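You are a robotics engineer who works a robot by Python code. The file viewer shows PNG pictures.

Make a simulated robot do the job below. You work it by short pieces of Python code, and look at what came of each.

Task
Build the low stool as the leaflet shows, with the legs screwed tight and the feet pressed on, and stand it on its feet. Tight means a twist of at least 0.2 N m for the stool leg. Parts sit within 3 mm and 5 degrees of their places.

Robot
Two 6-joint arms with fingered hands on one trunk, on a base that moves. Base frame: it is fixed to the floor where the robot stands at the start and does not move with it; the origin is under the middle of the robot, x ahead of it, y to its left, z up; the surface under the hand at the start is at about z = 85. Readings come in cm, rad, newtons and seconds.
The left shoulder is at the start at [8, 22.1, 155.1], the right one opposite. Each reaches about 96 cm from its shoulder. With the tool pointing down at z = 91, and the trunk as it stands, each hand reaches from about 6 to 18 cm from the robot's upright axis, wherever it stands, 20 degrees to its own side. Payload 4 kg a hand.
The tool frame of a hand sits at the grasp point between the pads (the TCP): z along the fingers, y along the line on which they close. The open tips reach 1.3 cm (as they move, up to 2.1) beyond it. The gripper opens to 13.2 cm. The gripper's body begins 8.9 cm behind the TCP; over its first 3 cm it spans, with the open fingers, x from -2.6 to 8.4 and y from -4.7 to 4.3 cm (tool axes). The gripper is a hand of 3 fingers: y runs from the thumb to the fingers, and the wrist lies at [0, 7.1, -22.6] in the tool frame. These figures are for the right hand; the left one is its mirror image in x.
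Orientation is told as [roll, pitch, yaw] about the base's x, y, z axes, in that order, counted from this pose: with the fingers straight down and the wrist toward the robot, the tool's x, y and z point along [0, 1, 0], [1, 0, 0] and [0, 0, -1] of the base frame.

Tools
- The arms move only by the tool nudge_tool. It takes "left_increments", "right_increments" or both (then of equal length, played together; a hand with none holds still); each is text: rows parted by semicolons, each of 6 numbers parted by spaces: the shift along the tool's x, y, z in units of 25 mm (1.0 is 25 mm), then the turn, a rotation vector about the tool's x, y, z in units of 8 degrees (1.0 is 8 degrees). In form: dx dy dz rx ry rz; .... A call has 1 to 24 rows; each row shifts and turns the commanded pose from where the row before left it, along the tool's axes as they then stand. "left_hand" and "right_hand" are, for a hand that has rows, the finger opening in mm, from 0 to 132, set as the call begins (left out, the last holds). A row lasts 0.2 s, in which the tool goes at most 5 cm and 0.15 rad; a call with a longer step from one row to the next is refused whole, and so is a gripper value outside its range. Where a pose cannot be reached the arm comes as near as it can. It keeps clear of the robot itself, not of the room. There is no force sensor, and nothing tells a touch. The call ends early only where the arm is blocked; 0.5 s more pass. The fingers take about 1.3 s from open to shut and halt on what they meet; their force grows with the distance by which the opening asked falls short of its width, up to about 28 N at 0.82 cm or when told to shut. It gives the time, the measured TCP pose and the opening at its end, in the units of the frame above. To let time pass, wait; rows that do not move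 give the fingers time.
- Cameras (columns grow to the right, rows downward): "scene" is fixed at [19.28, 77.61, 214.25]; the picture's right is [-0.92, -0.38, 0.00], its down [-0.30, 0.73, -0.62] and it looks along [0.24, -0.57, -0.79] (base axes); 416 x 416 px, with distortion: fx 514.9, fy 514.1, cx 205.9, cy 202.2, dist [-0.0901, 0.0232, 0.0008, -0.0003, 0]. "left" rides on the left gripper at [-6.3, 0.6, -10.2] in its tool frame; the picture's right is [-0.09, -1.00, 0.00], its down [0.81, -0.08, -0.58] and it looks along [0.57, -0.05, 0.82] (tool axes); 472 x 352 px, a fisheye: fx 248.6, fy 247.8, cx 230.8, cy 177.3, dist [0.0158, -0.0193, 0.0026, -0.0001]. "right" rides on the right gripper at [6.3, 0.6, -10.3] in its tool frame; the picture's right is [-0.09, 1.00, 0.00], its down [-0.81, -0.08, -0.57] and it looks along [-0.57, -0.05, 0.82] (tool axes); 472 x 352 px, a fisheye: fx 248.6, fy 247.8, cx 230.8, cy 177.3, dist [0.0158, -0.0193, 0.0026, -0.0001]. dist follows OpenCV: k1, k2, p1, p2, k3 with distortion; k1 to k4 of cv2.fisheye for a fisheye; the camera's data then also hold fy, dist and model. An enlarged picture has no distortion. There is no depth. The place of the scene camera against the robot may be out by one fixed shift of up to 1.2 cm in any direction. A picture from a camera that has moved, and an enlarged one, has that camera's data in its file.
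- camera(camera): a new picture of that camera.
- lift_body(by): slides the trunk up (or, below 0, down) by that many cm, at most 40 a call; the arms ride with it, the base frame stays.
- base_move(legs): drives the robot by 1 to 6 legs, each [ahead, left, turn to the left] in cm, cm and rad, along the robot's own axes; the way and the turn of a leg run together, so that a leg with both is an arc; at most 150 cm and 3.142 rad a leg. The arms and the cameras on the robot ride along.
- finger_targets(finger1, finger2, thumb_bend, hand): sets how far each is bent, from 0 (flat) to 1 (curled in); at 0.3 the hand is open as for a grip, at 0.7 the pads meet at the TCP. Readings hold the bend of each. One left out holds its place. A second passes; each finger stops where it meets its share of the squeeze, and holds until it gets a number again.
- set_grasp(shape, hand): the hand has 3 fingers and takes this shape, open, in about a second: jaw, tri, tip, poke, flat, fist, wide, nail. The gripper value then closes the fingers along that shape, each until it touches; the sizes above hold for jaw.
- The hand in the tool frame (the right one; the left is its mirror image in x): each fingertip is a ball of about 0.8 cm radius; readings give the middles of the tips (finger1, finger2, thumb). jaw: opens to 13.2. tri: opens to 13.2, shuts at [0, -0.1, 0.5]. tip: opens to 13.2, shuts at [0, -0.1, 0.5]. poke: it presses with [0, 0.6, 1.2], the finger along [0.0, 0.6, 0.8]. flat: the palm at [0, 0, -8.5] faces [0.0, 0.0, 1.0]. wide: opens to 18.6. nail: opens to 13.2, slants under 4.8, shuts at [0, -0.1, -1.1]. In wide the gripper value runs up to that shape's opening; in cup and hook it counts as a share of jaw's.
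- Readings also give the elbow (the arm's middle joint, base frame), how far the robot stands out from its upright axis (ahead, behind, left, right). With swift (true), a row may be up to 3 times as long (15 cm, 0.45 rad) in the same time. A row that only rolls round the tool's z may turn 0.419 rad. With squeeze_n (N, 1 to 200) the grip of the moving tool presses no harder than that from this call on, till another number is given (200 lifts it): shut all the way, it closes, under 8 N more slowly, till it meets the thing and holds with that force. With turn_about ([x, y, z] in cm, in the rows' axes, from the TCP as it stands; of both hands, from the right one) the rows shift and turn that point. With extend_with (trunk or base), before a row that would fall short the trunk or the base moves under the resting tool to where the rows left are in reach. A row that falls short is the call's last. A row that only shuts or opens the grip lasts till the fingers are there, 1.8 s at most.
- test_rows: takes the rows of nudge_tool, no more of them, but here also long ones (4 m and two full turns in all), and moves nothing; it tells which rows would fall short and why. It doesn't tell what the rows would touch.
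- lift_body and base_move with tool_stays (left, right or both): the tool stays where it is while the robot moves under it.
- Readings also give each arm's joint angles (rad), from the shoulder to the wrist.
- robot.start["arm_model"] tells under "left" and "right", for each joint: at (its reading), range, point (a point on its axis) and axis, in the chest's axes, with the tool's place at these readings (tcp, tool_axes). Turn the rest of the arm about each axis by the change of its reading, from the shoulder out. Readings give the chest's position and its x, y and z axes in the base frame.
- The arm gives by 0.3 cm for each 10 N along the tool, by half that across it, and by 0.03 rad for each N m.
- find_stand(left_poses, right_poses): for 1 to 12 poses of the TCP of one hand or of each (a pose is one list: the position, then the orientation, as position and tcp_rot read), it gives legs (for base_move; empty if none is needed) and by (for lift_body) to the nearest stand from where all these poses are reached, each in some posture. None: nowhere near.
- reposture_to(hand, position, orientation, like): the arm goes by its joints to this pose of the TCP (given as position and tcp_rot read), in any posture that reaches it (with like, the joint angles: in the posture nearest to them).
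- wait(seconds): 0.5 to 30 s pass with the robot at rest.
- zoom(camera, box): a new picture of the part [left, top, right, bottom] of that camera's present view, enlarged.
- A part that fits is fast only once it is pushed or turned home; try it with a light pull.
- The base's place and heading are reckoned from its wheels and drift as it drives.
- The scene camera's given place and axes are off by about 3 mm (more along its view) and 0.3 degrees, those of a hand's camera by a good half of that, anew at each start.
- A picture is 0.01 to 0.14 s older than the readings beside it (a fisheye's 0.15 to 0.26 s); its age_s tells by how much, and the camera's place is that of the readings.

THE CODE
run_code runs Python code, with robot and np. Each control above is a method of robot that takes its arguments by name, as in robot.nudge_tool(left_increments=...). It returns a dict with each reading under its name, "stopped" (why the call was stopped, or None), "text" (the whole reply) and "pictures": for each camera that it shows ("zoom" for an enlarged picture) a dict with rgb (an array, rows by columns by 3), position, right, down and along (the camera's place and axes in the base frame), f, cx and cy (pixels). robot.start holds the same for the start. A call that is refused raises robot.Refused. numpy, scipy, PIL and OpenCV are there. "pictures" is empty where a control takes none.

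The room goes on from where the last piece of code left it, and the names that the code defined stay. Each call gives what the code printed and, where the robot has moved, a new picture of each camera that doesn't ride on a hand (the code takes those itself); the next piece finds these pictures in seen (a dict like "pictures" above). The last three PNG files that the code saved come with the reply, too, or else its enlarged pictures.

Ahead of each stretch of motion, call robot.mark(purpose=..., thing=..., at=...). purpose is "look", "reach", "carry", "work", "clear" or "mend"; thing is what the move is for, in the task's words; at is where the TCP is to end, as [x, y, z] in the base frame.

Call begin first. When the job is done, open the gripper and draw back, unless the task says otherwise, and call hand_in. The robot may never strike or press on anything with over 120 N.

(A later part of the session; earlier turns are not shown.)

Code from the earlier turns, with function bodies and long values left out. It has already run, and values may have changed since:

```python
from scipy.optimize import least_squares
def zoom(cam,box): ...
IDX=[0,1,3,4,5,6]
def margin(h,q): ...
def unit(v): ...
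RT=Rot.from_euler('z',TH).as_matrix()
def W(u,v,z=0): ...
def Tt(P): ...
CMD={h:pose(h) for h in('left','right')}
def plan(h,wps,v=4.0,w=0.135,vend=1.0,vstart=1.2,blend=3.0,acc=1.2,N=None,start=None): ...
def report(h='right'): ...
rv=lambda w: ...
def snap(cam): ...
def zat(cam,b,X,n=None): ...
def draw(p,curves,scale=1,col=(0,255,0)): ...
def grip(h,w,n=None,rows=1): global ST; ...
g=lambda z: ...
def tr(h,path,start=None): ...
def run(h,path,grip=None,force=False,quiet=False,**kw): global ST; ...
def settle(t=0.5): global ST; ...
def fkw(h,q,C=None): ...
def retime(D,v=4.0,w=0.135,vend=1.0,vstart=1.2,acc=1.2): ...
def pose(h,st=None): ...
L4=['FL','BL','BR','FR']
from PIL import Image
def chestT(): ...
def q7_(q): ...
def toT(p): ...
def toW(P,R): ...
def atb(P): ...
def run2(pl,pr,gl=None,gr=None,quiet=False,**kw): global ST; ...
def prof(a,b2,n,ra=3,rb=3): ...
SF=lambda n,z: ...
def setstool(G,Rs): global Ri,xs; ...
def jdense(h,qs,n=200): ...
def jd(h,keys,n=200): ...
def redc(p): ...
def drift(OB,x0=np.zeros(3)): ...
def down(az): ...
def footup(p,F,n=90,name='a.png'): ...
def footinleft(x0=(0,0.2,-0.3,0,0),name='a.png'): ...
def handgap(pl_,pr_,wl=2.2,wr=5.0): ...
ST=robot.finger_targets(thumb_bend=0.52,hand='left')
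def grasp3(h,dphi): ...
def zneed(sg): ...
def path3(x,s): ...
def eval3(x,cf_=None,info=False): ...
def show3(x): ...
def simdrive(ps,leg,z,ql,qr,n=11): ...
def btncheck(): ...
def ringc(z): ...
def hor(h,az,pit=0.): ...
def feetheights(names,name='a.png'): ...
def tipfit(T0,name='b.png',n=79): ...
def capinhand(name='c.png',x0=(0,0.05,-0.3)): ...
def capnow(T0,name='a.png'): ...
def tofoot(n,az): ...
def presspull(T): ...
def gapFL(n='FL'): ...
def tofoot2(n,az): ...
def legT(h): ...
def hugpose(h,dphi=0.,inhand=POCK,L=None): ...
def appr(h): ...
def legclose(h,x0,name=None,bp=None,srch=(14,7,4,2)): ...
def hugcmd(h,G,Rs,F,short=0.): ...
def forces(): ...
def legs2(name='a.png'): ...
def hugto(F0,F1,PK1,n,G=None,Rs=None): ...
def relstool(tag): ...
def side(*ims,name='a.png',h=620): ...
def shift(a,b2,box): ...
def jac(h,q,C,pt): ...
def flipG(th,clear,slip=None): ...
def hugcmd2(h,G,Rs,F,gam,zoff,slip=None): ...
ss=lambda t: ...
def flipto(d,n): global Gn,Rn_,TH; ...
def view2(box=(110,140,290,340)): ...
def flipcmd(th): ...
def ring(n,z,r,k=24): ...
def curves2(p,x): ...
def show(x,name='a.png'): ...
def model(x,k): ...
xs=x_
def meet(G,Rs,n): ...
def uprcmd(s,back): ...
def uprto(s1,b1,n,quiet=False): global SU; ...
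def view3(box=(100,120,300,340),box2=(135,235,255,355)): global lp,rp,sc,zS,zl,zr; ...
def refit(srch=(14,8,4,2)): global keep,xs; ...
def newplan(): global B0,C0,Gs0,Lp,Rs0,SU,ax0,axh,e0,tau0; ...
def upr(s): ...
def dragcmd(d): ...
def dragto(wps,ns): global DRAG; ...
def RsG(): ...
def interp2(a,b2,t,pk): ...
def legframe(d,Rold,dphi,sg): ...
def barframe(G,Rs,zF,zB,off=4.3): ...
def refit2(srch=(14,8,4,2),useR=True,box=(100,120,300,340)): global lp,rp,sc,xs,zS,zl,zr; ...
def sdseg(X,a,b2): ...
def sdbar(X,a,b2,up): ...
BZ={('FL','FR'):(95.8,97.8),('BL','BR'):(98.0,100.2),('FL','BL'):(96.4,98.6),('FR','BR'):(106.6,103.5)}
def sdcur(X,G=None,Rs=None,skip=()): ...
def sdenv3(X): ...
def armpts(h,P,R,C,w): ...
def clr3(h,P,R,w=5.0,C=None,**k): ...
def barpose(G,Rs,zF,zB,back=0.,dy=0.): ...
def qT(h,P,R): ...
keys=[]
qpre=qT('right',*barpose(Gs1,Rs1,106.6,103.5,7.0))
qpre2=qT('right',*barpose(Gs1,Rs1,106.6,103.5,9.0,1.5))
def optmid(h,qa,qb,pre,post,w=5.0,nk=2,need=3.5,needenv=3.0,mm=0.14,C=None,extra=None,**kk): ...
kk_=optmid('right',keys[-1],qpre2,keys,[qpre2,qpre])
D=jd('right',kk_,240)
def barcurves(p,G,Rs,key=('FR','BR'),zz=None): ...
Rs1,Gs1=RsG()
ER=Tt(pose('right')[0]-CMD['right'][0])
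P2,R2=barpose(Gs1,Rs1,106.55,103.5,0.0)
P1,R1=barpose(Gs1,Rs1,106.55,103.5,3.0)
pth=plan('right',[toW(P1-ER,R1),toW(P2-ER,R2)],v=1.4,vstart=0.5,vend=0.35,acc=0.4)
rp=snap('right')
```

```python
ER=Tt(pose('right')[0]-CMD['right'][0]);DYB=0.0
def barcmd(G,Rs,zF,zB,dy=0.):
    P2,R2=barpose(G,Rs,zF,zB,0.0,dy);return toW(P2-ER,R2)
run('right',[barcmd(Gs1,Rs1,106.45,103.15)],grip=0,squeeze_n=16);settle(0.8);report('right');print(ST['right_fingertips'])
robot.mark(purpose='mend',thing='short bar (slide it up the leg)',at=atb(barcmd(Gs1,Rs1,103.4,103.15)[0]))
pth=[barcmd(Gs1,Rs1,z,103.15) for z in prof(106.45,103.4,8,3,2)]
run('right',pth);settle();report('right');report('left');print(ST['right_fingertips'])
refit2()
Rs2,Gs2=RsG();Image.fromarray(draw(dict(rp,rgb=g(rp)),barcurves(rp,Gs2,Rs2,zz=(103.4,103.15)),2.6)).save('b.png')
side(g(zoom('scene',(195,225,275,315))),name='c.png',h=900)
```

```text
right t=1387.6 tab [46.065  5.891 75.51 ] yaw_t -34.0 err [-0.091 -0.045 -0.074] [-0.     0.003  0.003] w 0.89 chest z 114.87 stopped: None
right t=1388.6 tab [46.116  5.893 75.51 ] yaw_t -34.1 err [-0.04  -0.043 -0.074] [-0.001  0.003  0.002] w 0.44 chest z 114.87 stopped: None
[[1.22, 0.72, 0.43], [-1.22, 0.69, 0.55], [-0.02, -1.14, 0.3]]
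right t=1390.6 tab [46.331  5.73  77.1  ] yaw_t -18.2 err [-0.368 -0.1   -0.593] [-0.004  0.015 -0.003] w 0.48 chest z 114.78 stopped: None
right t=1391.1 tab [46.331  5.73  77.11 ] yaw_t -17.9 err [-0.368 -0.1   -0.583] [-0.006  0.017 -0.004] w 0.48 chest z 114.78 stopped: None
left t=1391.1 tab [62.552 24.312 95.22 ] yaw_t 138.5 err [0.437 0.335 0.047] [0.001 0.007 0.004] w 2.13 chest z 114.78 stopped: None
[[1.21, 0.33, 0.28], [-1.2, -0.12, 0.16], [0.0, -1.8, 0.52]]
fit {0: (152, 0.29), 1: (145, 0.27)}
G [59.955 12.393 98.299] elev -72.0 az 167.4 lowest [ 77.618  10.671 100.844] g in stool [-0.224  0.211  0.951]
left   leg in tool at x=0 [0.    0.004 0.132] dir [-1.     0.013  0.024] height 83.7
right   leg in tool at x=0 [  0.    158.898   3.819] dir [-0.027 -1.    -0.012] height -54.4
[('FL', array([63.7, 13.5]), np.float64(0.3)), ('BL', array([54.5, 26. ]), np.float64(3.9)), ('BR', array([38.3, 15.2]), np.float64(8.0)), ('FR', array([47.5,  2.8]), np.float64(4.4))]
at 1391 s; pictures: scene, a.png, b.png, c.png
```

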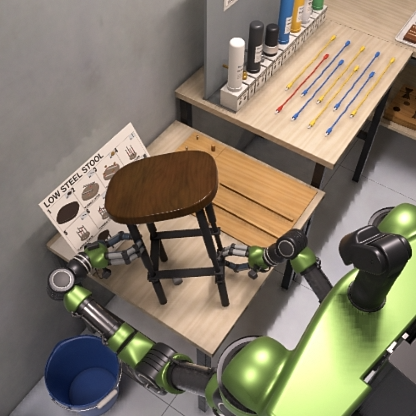

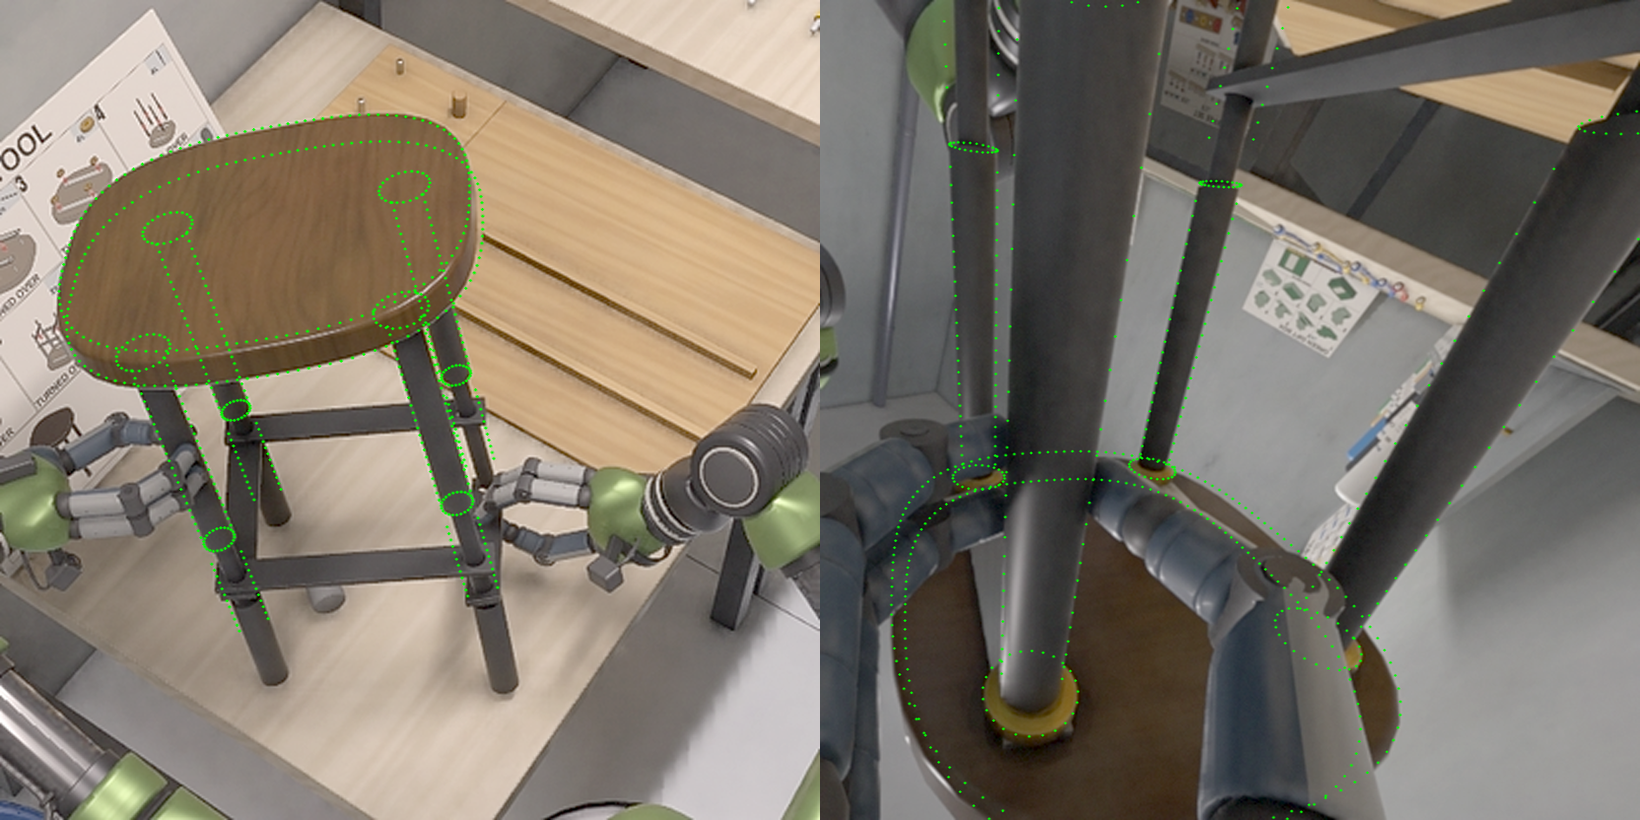

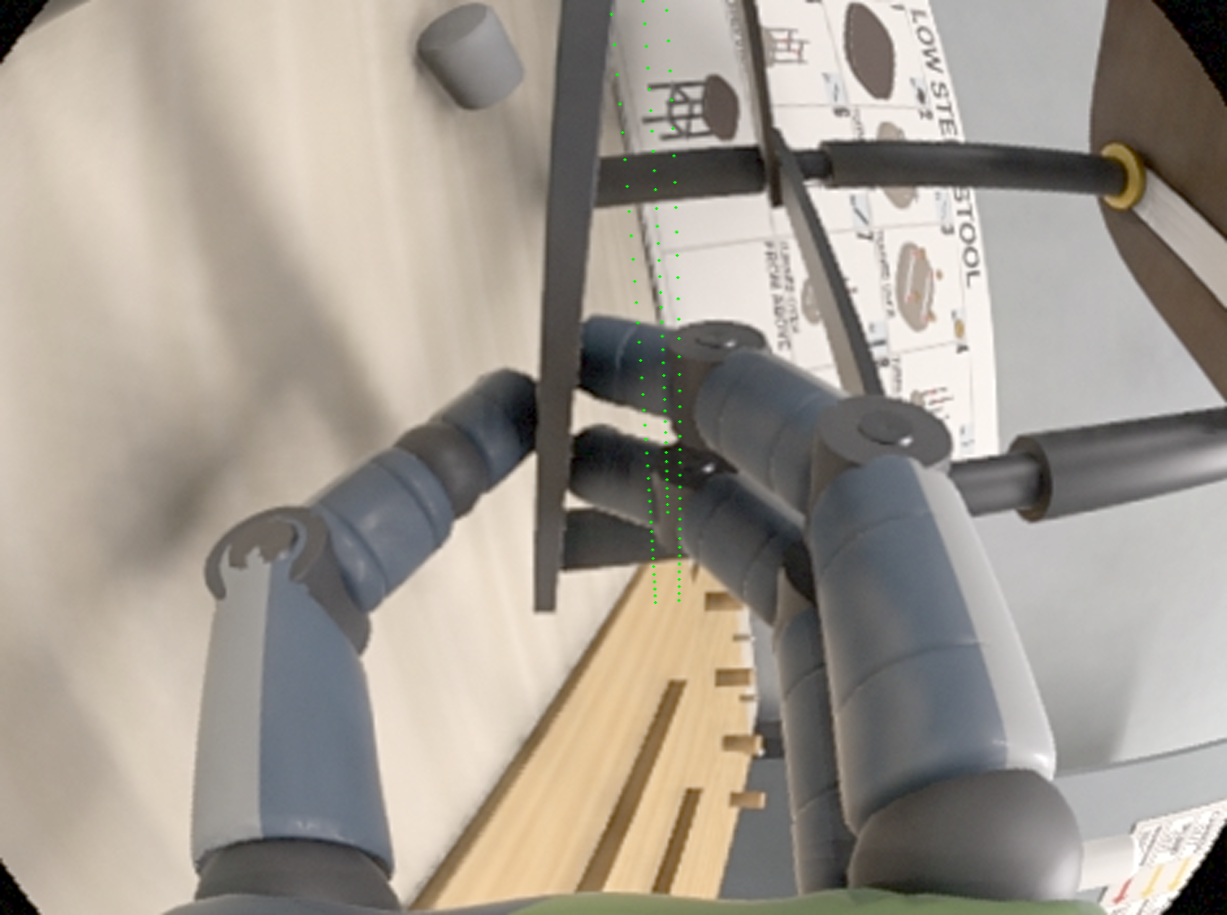

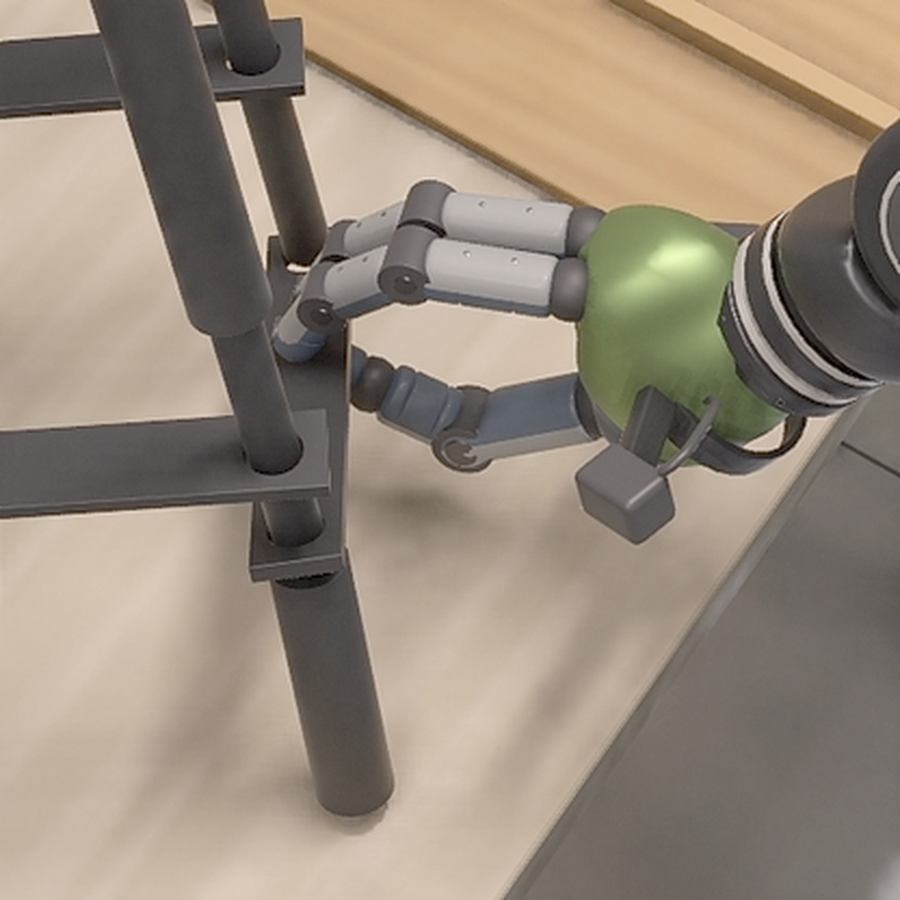

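```python
Rs2,Gs2=RsG()
pFL=meet(Gs1,Rs1,'FL')[0];CL1=toT(CMD['left'])
def tilted(eBR,eFR,G=None,Rs=None,p=None):
    G=Gs1 if G is None else G;Rs=Rs1 if Rs is None else Rs;p=pFL if p is None else p
    def T(x): Q=rv([x[0],x[1],0]);return p+Q@(G-p)+[0,0,x[2]],Q@Rs
    r=least_squares(lambda x:[meet(*T(x),'BR')[1]-eBR,meet(*T(x),'FR')[1]-eFR,meet(*T(x),'FL')[1]-meet(G,Rs,'FL')[1]*min(1,(eBR+1)/5)],np.zeros(3));return T(r.x)
def leftcmd(G,Rs): Q=Rs@Rs1.T;return toW(G+Q@(CL1[0]-Gs1),Q@CL1[1])
Gt,Rt_=tilted(8.6,4.4);print([(n,meet(Gt,Rt_,n)[0][:2].round(1),round(meet(Gt,Rt_,n)[1],1)) for n in L4],Gt-Gs1)
tl=leftcmd(Gt,Rt_);tr_=barcmd(Gt,Rt_,106.5,104.5,dy=0.05)
print(Tt(tl[0]-CMD['left'][0]),Tt(tl[0]-pose('left')[0]),Tt(tr_[0]-CMD['right'][0]),Tt(tr_[0]-pose('right')[0]))
ts=prof(0,1,7,2,2)
pl_=[interp2(CMD['left'],tl,t,np.zeros(3)) for t in ts];pr_=[interp2(CMD['right'],tr_,min(1,1.4*t),np.zeros(3)) for t in ts]
robot.mark(purpose='mend',thing='short bar (line its hole up with the leg)',at=atb(tr_[0]))
run2(pl_,pr_,quiet=True);settle();report('left');report('right');print(ST['right_fingertips'])
setstool(Gt,Rt_)
def chk(zz):
    refit2();Rs,G=RsG();Image.fromarray(draw(dict(rp,rgb=g(rp)),barcurves(rp,G,Rs,zz=zz),2.6)).save('b.png')
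    side(g(zoom('scene',(195,225,275,315))),g(zat('right',rp,W(*(G+Rs@SF('FR',105.5))),110)),name='c.png',h=800)
chk((106.55,104.5))
```

```text
[('FL', array([63.5, 13.5]), np.float64(0.4)), ('BL', array([54.4, 26.2]), np.float64(4.6)), ('BR', array([38.1, 15.8]), np.float64(8.6)), ('FR', array([47.2,  3.1]), np.float64(4.4))] [ 1.176 -0.582  0.125]
[ 1.05  -0.52   0.247] [ 0.613 -0.855  0.2  ] [-0.445  0.072 -1.872] [-0.077  0.172 -1.289]
left t=1393.4 tab [62.618 23.339 95.51 ] yaw_t 137.7 err [-0.548 -0.117  0.09 ] [-0.    -0.002 -0.007] w 2.08 chest z 114.92 stopped: None
right t=1393.4 tab [46.189  5.973 75.99 ] yaw_t -29.4 err [-0.065  0.071  0.169] [-0.001 -0.004  0.002] w 0.47 chest z 114.92 stopped: None
[[1.25, 0.4, 0.28], [-1.16, 0.19, 0.37], [0.01, -1.51, 0.41]]
fit {0: (151, 0.26), 1: (146, 0.24)}
G [59.425 11.417 98.324] elev -72.1 az 157.7 lowest [ 76.407   7.206 100.97 ] g in stool [-0.25   0.18   0.951]
left   leg in tool at x=0 [0.    0.078 0.19 ] dir [-1.    -0.005 -0.029] height 83.9
right   leg in tool at x=0 [ 0.    30.769 -0.558] dir [-0.126 -0.99   0.061] height 74.6
[('FL', array([63.5, 13.5]), np.float64(0.4)), ('BL', array([54.8, 26.4]), np.float64(4.4)), ('BR', array([38.4, 16.3]), np.float64(7.9)), ('FR', array([47.1,  3.4]), np.float64(3.9))]
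at 1393 s; pictures: scene, a.png, b.png, c.png
```

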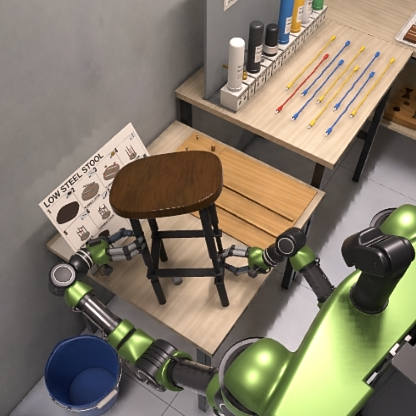

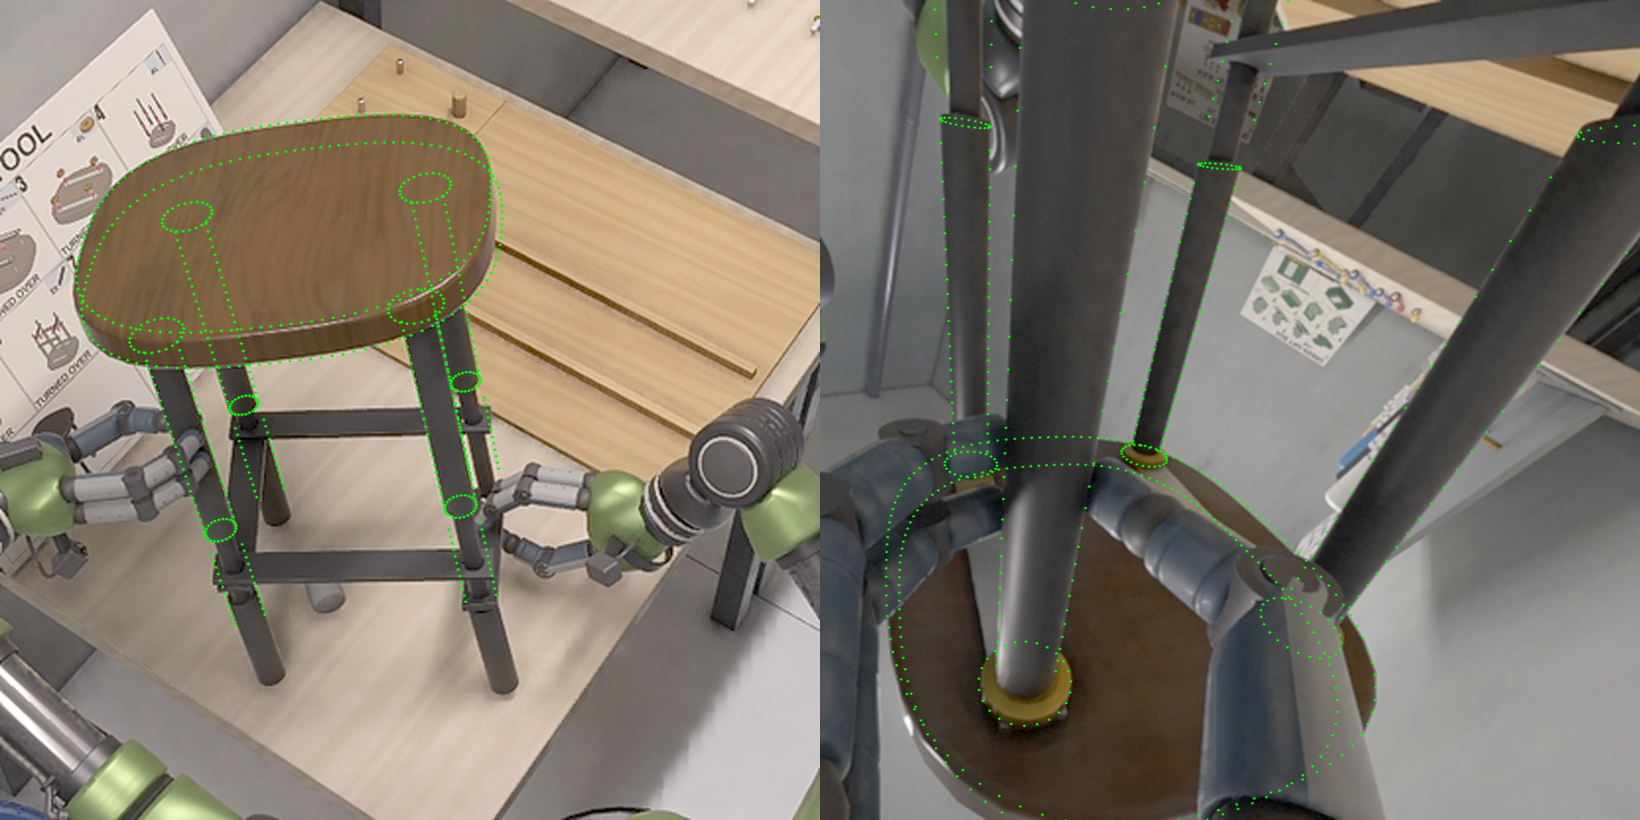

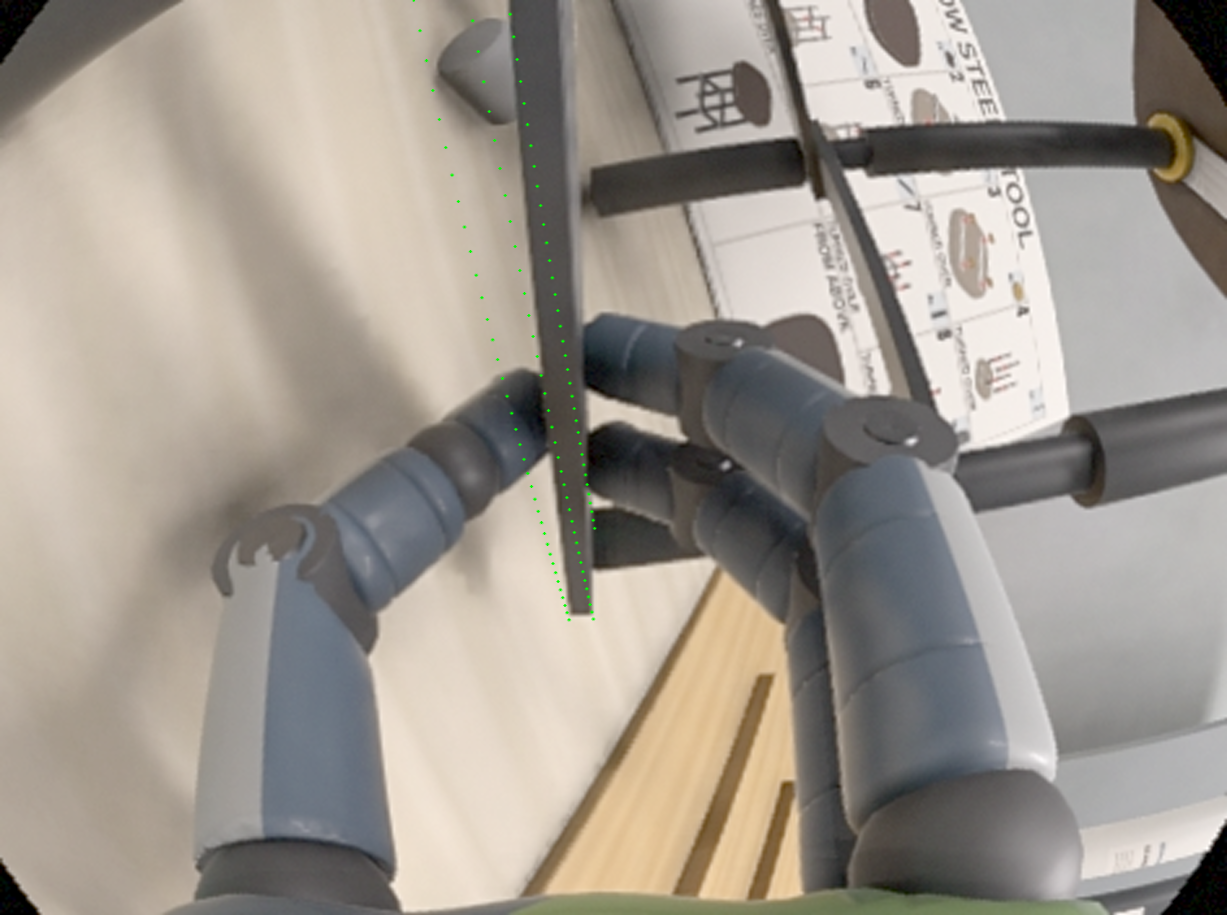

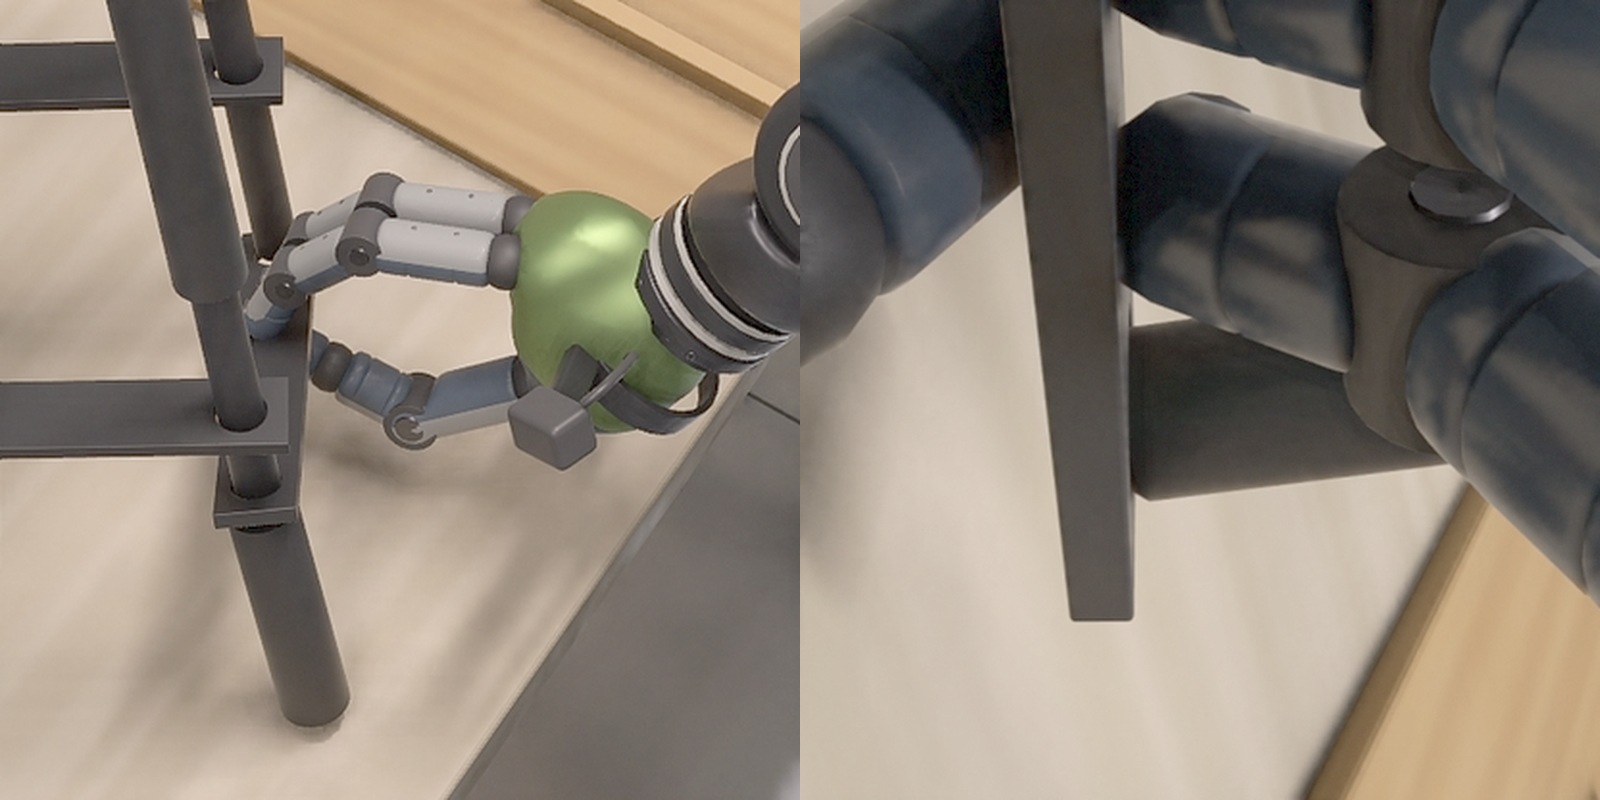

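```python
def step2(Gt,Rt_,zF,zB,n=6,dy=0.,**kw):
    """move the left by the rigid motion from the fitted to the wanted stool pose, the right to the bar pose"""
    Rs,G=RsG();Q=Rt_@Rs.T;Pl,Rl=toT(CMD['left']);tl=toW(Gt+Q@(Pl-G),Q@Rl);tr_=barcmd(Gt,Rt_,zF,zB,dy=dy)
    print('left',Tt(tl[0]-CMD['left'][0]),'right',Tt(tr_[0]-CMD['right'][0]))
    ts=prof(0,1,n,2,2)
    run2([interp2(CMD['left'],tl,t,np.zeros(3)) for t in ts],[interp2(CMD['right'],tr_,t,np.zeros(3)) for t in ts],quiet=True,**kw);settle();report('left');report('right');print(ST['right_fingertips'])
    setstool(Gt,Rt_)
Rs,G=RsG();ER=np.array([-0.12,0.03,0.05])
Gt,Rt_=tilted(8.6,4.3,G,Rs,meet(G,Rs,'FL')[0])
step2(Gt,Rt_,106.75,104.5,n=6,gr=0,squeeze_n=200)
chk((106.6,104.5))
```

```text
left [ 0.631 -0.147  0.058] right [-0.25   0.359 -0.374]
left t=1395.4 tab [63.083 23.042 95.57 ] yaw_t 137.3 err [-0.714 -0.267  0.092] [-0.001 -0.004 -0.01 ] w 2.05 chest z 114.96 stopped: None
right t=1395.4 tab [45.753  6.278 75.84 ] yaw_t -33.0 err [-0.251  0.016  0.393] [-0.001 -0.011  0.004] w 0.42 chest z 114.96 stopped: None
[[1.25, 0.4, 0.28], [-1.16, 0.19, 0.37], [-0.01, -1.32, 0.39]]
fit {0: (152, 0.27), 1: (146, 0.24)}
G [59.533 11.13  98.178] elev -71.7 az 154.2 lowest [ 76.41    6.48  100.761] g in stool [-0.261  0.173  0.95 ]
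left   leg in tool at x=0 [0.    0.096 0.258] dir [-0.998 -0.014 -0.055] height 83.8
right   leg in tool at x=0 [ 0.    29.652 -0.013] dir [-0.134 -0.989  0.058] height 75.8
[('FL', array([63.7, 13.5]), np.float64(0.3)), ('BL', array([55.2, 26.6]), np.float64(4.5)), ('BR', array([38.6, 16.9]), np.float64(7.8)), ('FR', array([47.1,  3.8]), np.float64(3.7))]
at 1395 s; pictures: scene, a.png, b.png, c.png
```

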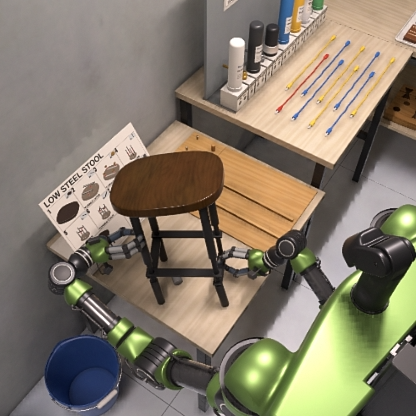

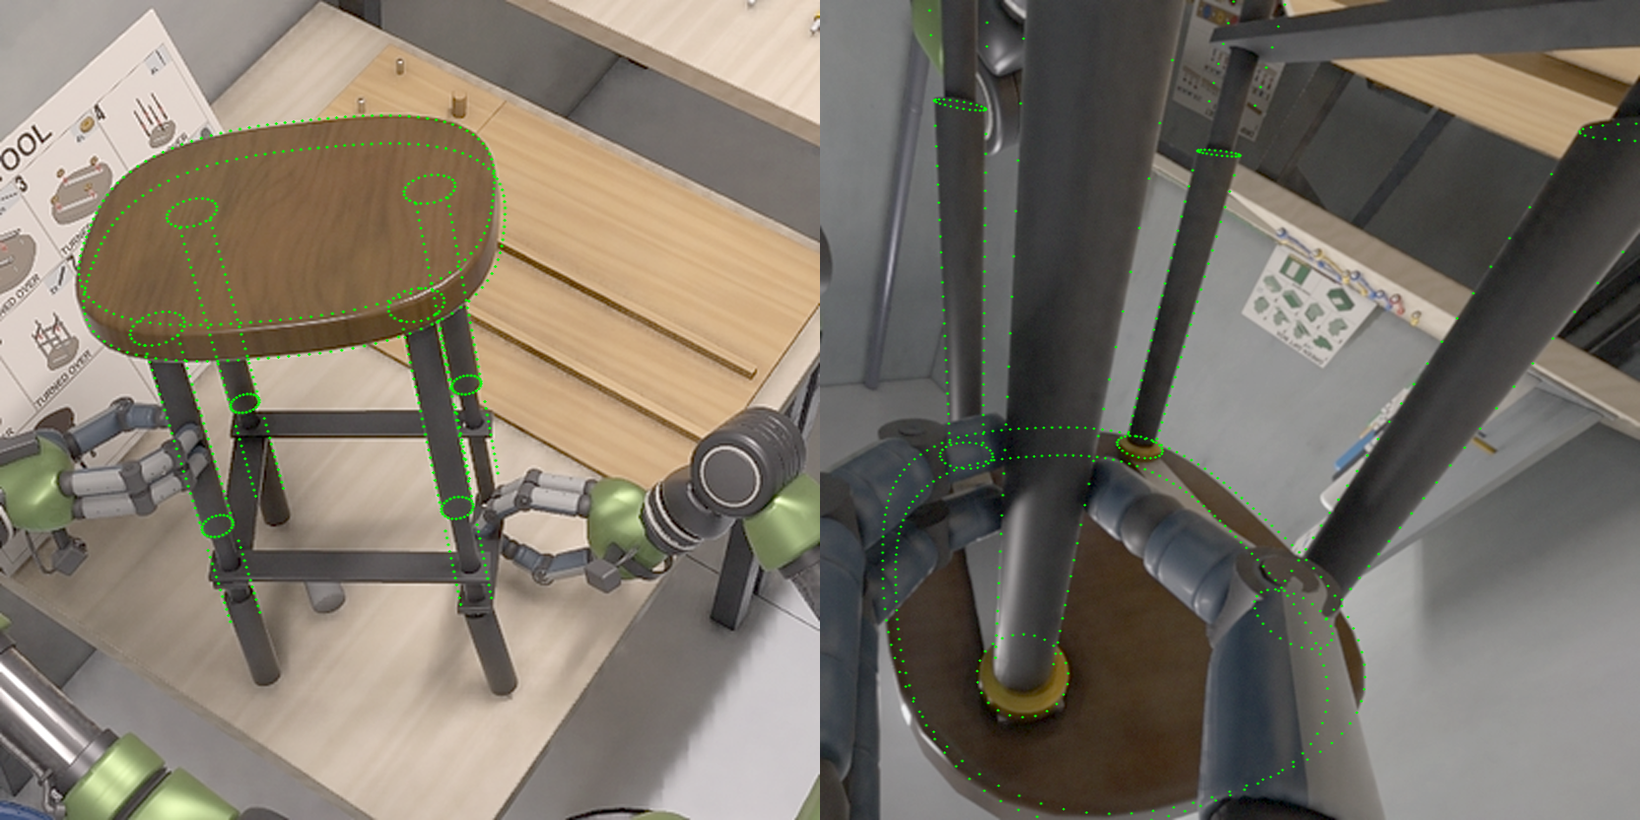

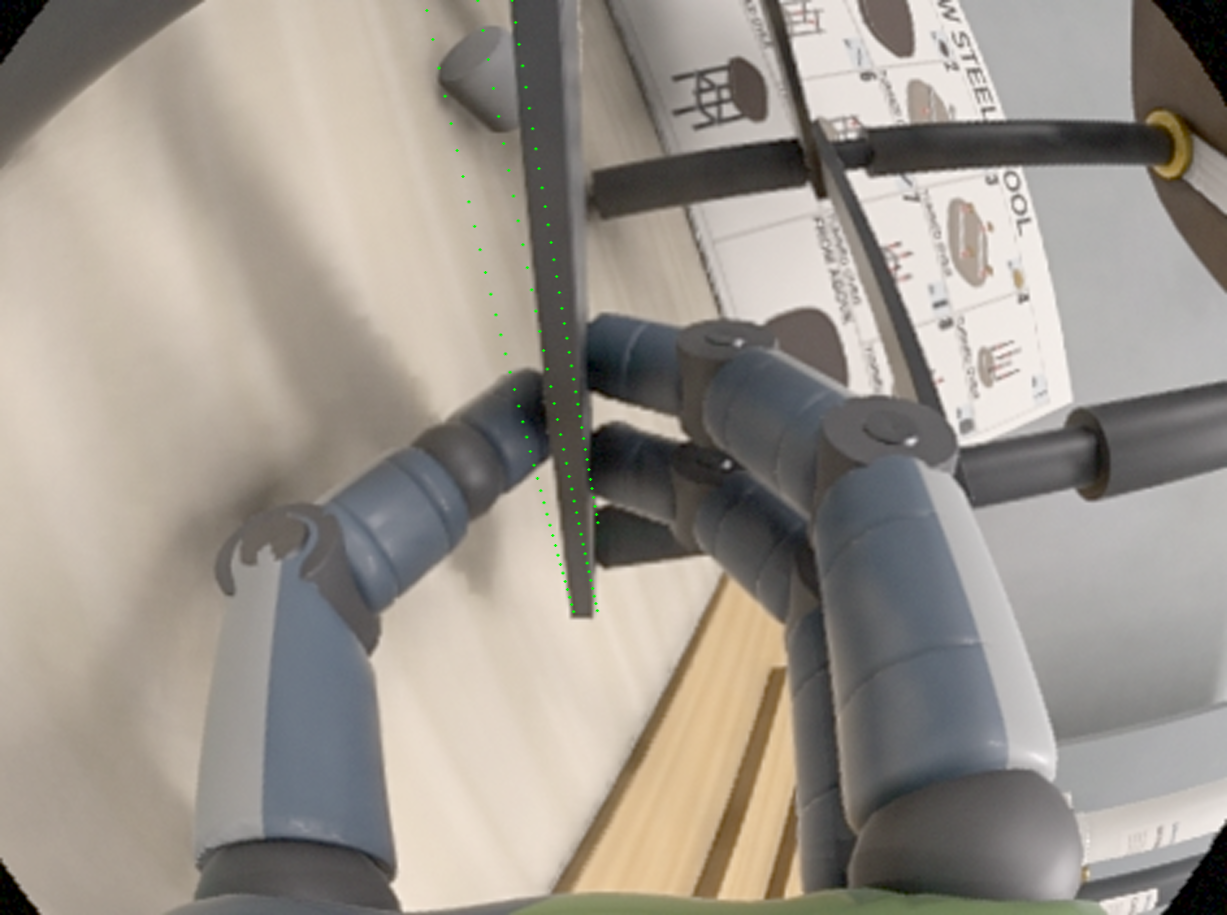

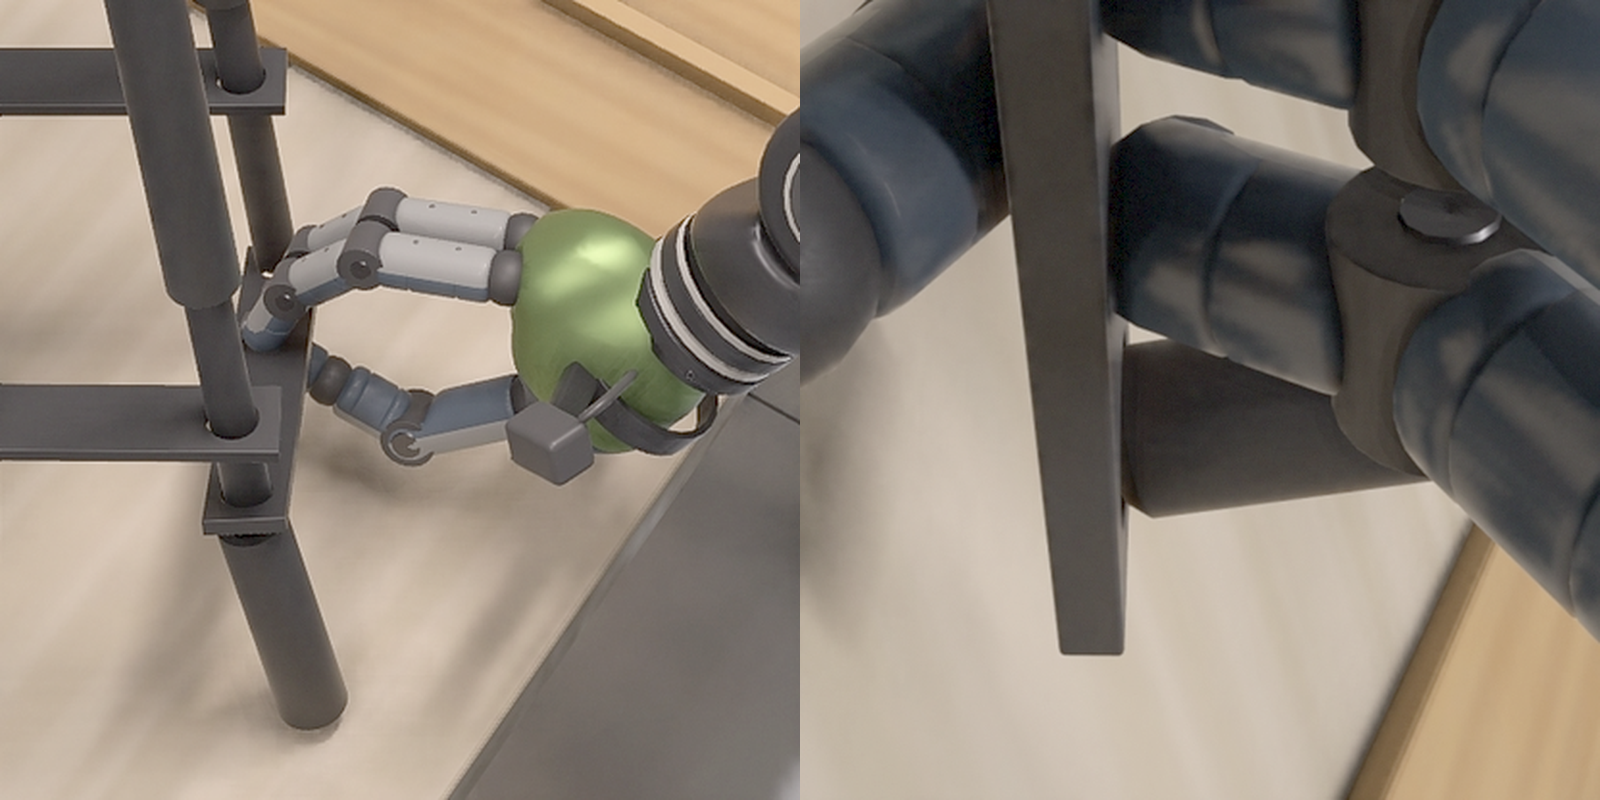

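```python
Gt,Rt_=tilted(7.5,4.1);tl=leftcmd(Gt,Rt_);tr_=barcmd(Gt,Rt_,106.55,103.2,dy=0.15)
print(Tt(tl[0]-CMD['left'][0]),Tt(tr_[0]-CMD['right'][0]))
ts=prof(0,1,6,2,2)
run2([interp2(CMD['left'],tl,t,np.zeros(3)) for t in ts],[interp2(CMD['right'],tr_,t,np.zeros(3)) for t in ts],quiet=True);settle();report('left');report('right');print(ST['right_fingertips'])
setstool(Gt,Rt_);chk((106.6,103.2))
```

```text
[-1.605  0.979 -0.433] [ 0.176 -0.31   0.246]
left t=1397.6 tab [62.12  24.143 95.1  ] yaw_t 137.9 err [-0.072 -0.145  0.055] [ 0.     0.007 -0.003] w 2.04 chest z 114.8 stopped: None
right t=1397.6 tab [46.082  6.153 75.93 ] yaw_t -33.8 err [-0.097  0.202  0.236] [-0.006 -0.013 -0.005] w 0.48 chest z 114.8 stopped: None
[[1.21, 0.27, 0.28], [-1.19, 0.3, 0.28], [-0.01, -1.32, 0.39]]
fit {0: (152, 0.25), 1: (145, 0.24)}
G [59.189 12.273 98.25 ] elev -73.3 az 163.9 lowest [ 76.51    9.276 101.204] g in stool [-0.217  0.189  0.958]
left   leg in tool at x=0 [0.    0.029 0.136] dir [-1.     0.006 -0.013] height 83.9
right   leg in tool at x=0 [ 0.    21.139  0.533] dir [-0.199 -0.979  0.045] height 84.5
[('FL', array([63.6, 13.5]), np.float64(0.3)), ('BL', array([54.8, 26.1]), np.float64(3.8)), ('BR', array([38.5, 15.7]), np.float64(7.4)), ('FR', array([47.3,  3.1]), np.float64(4.0))]
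at 1398 s; pictures: scene, a.png, b.png, c.png
```

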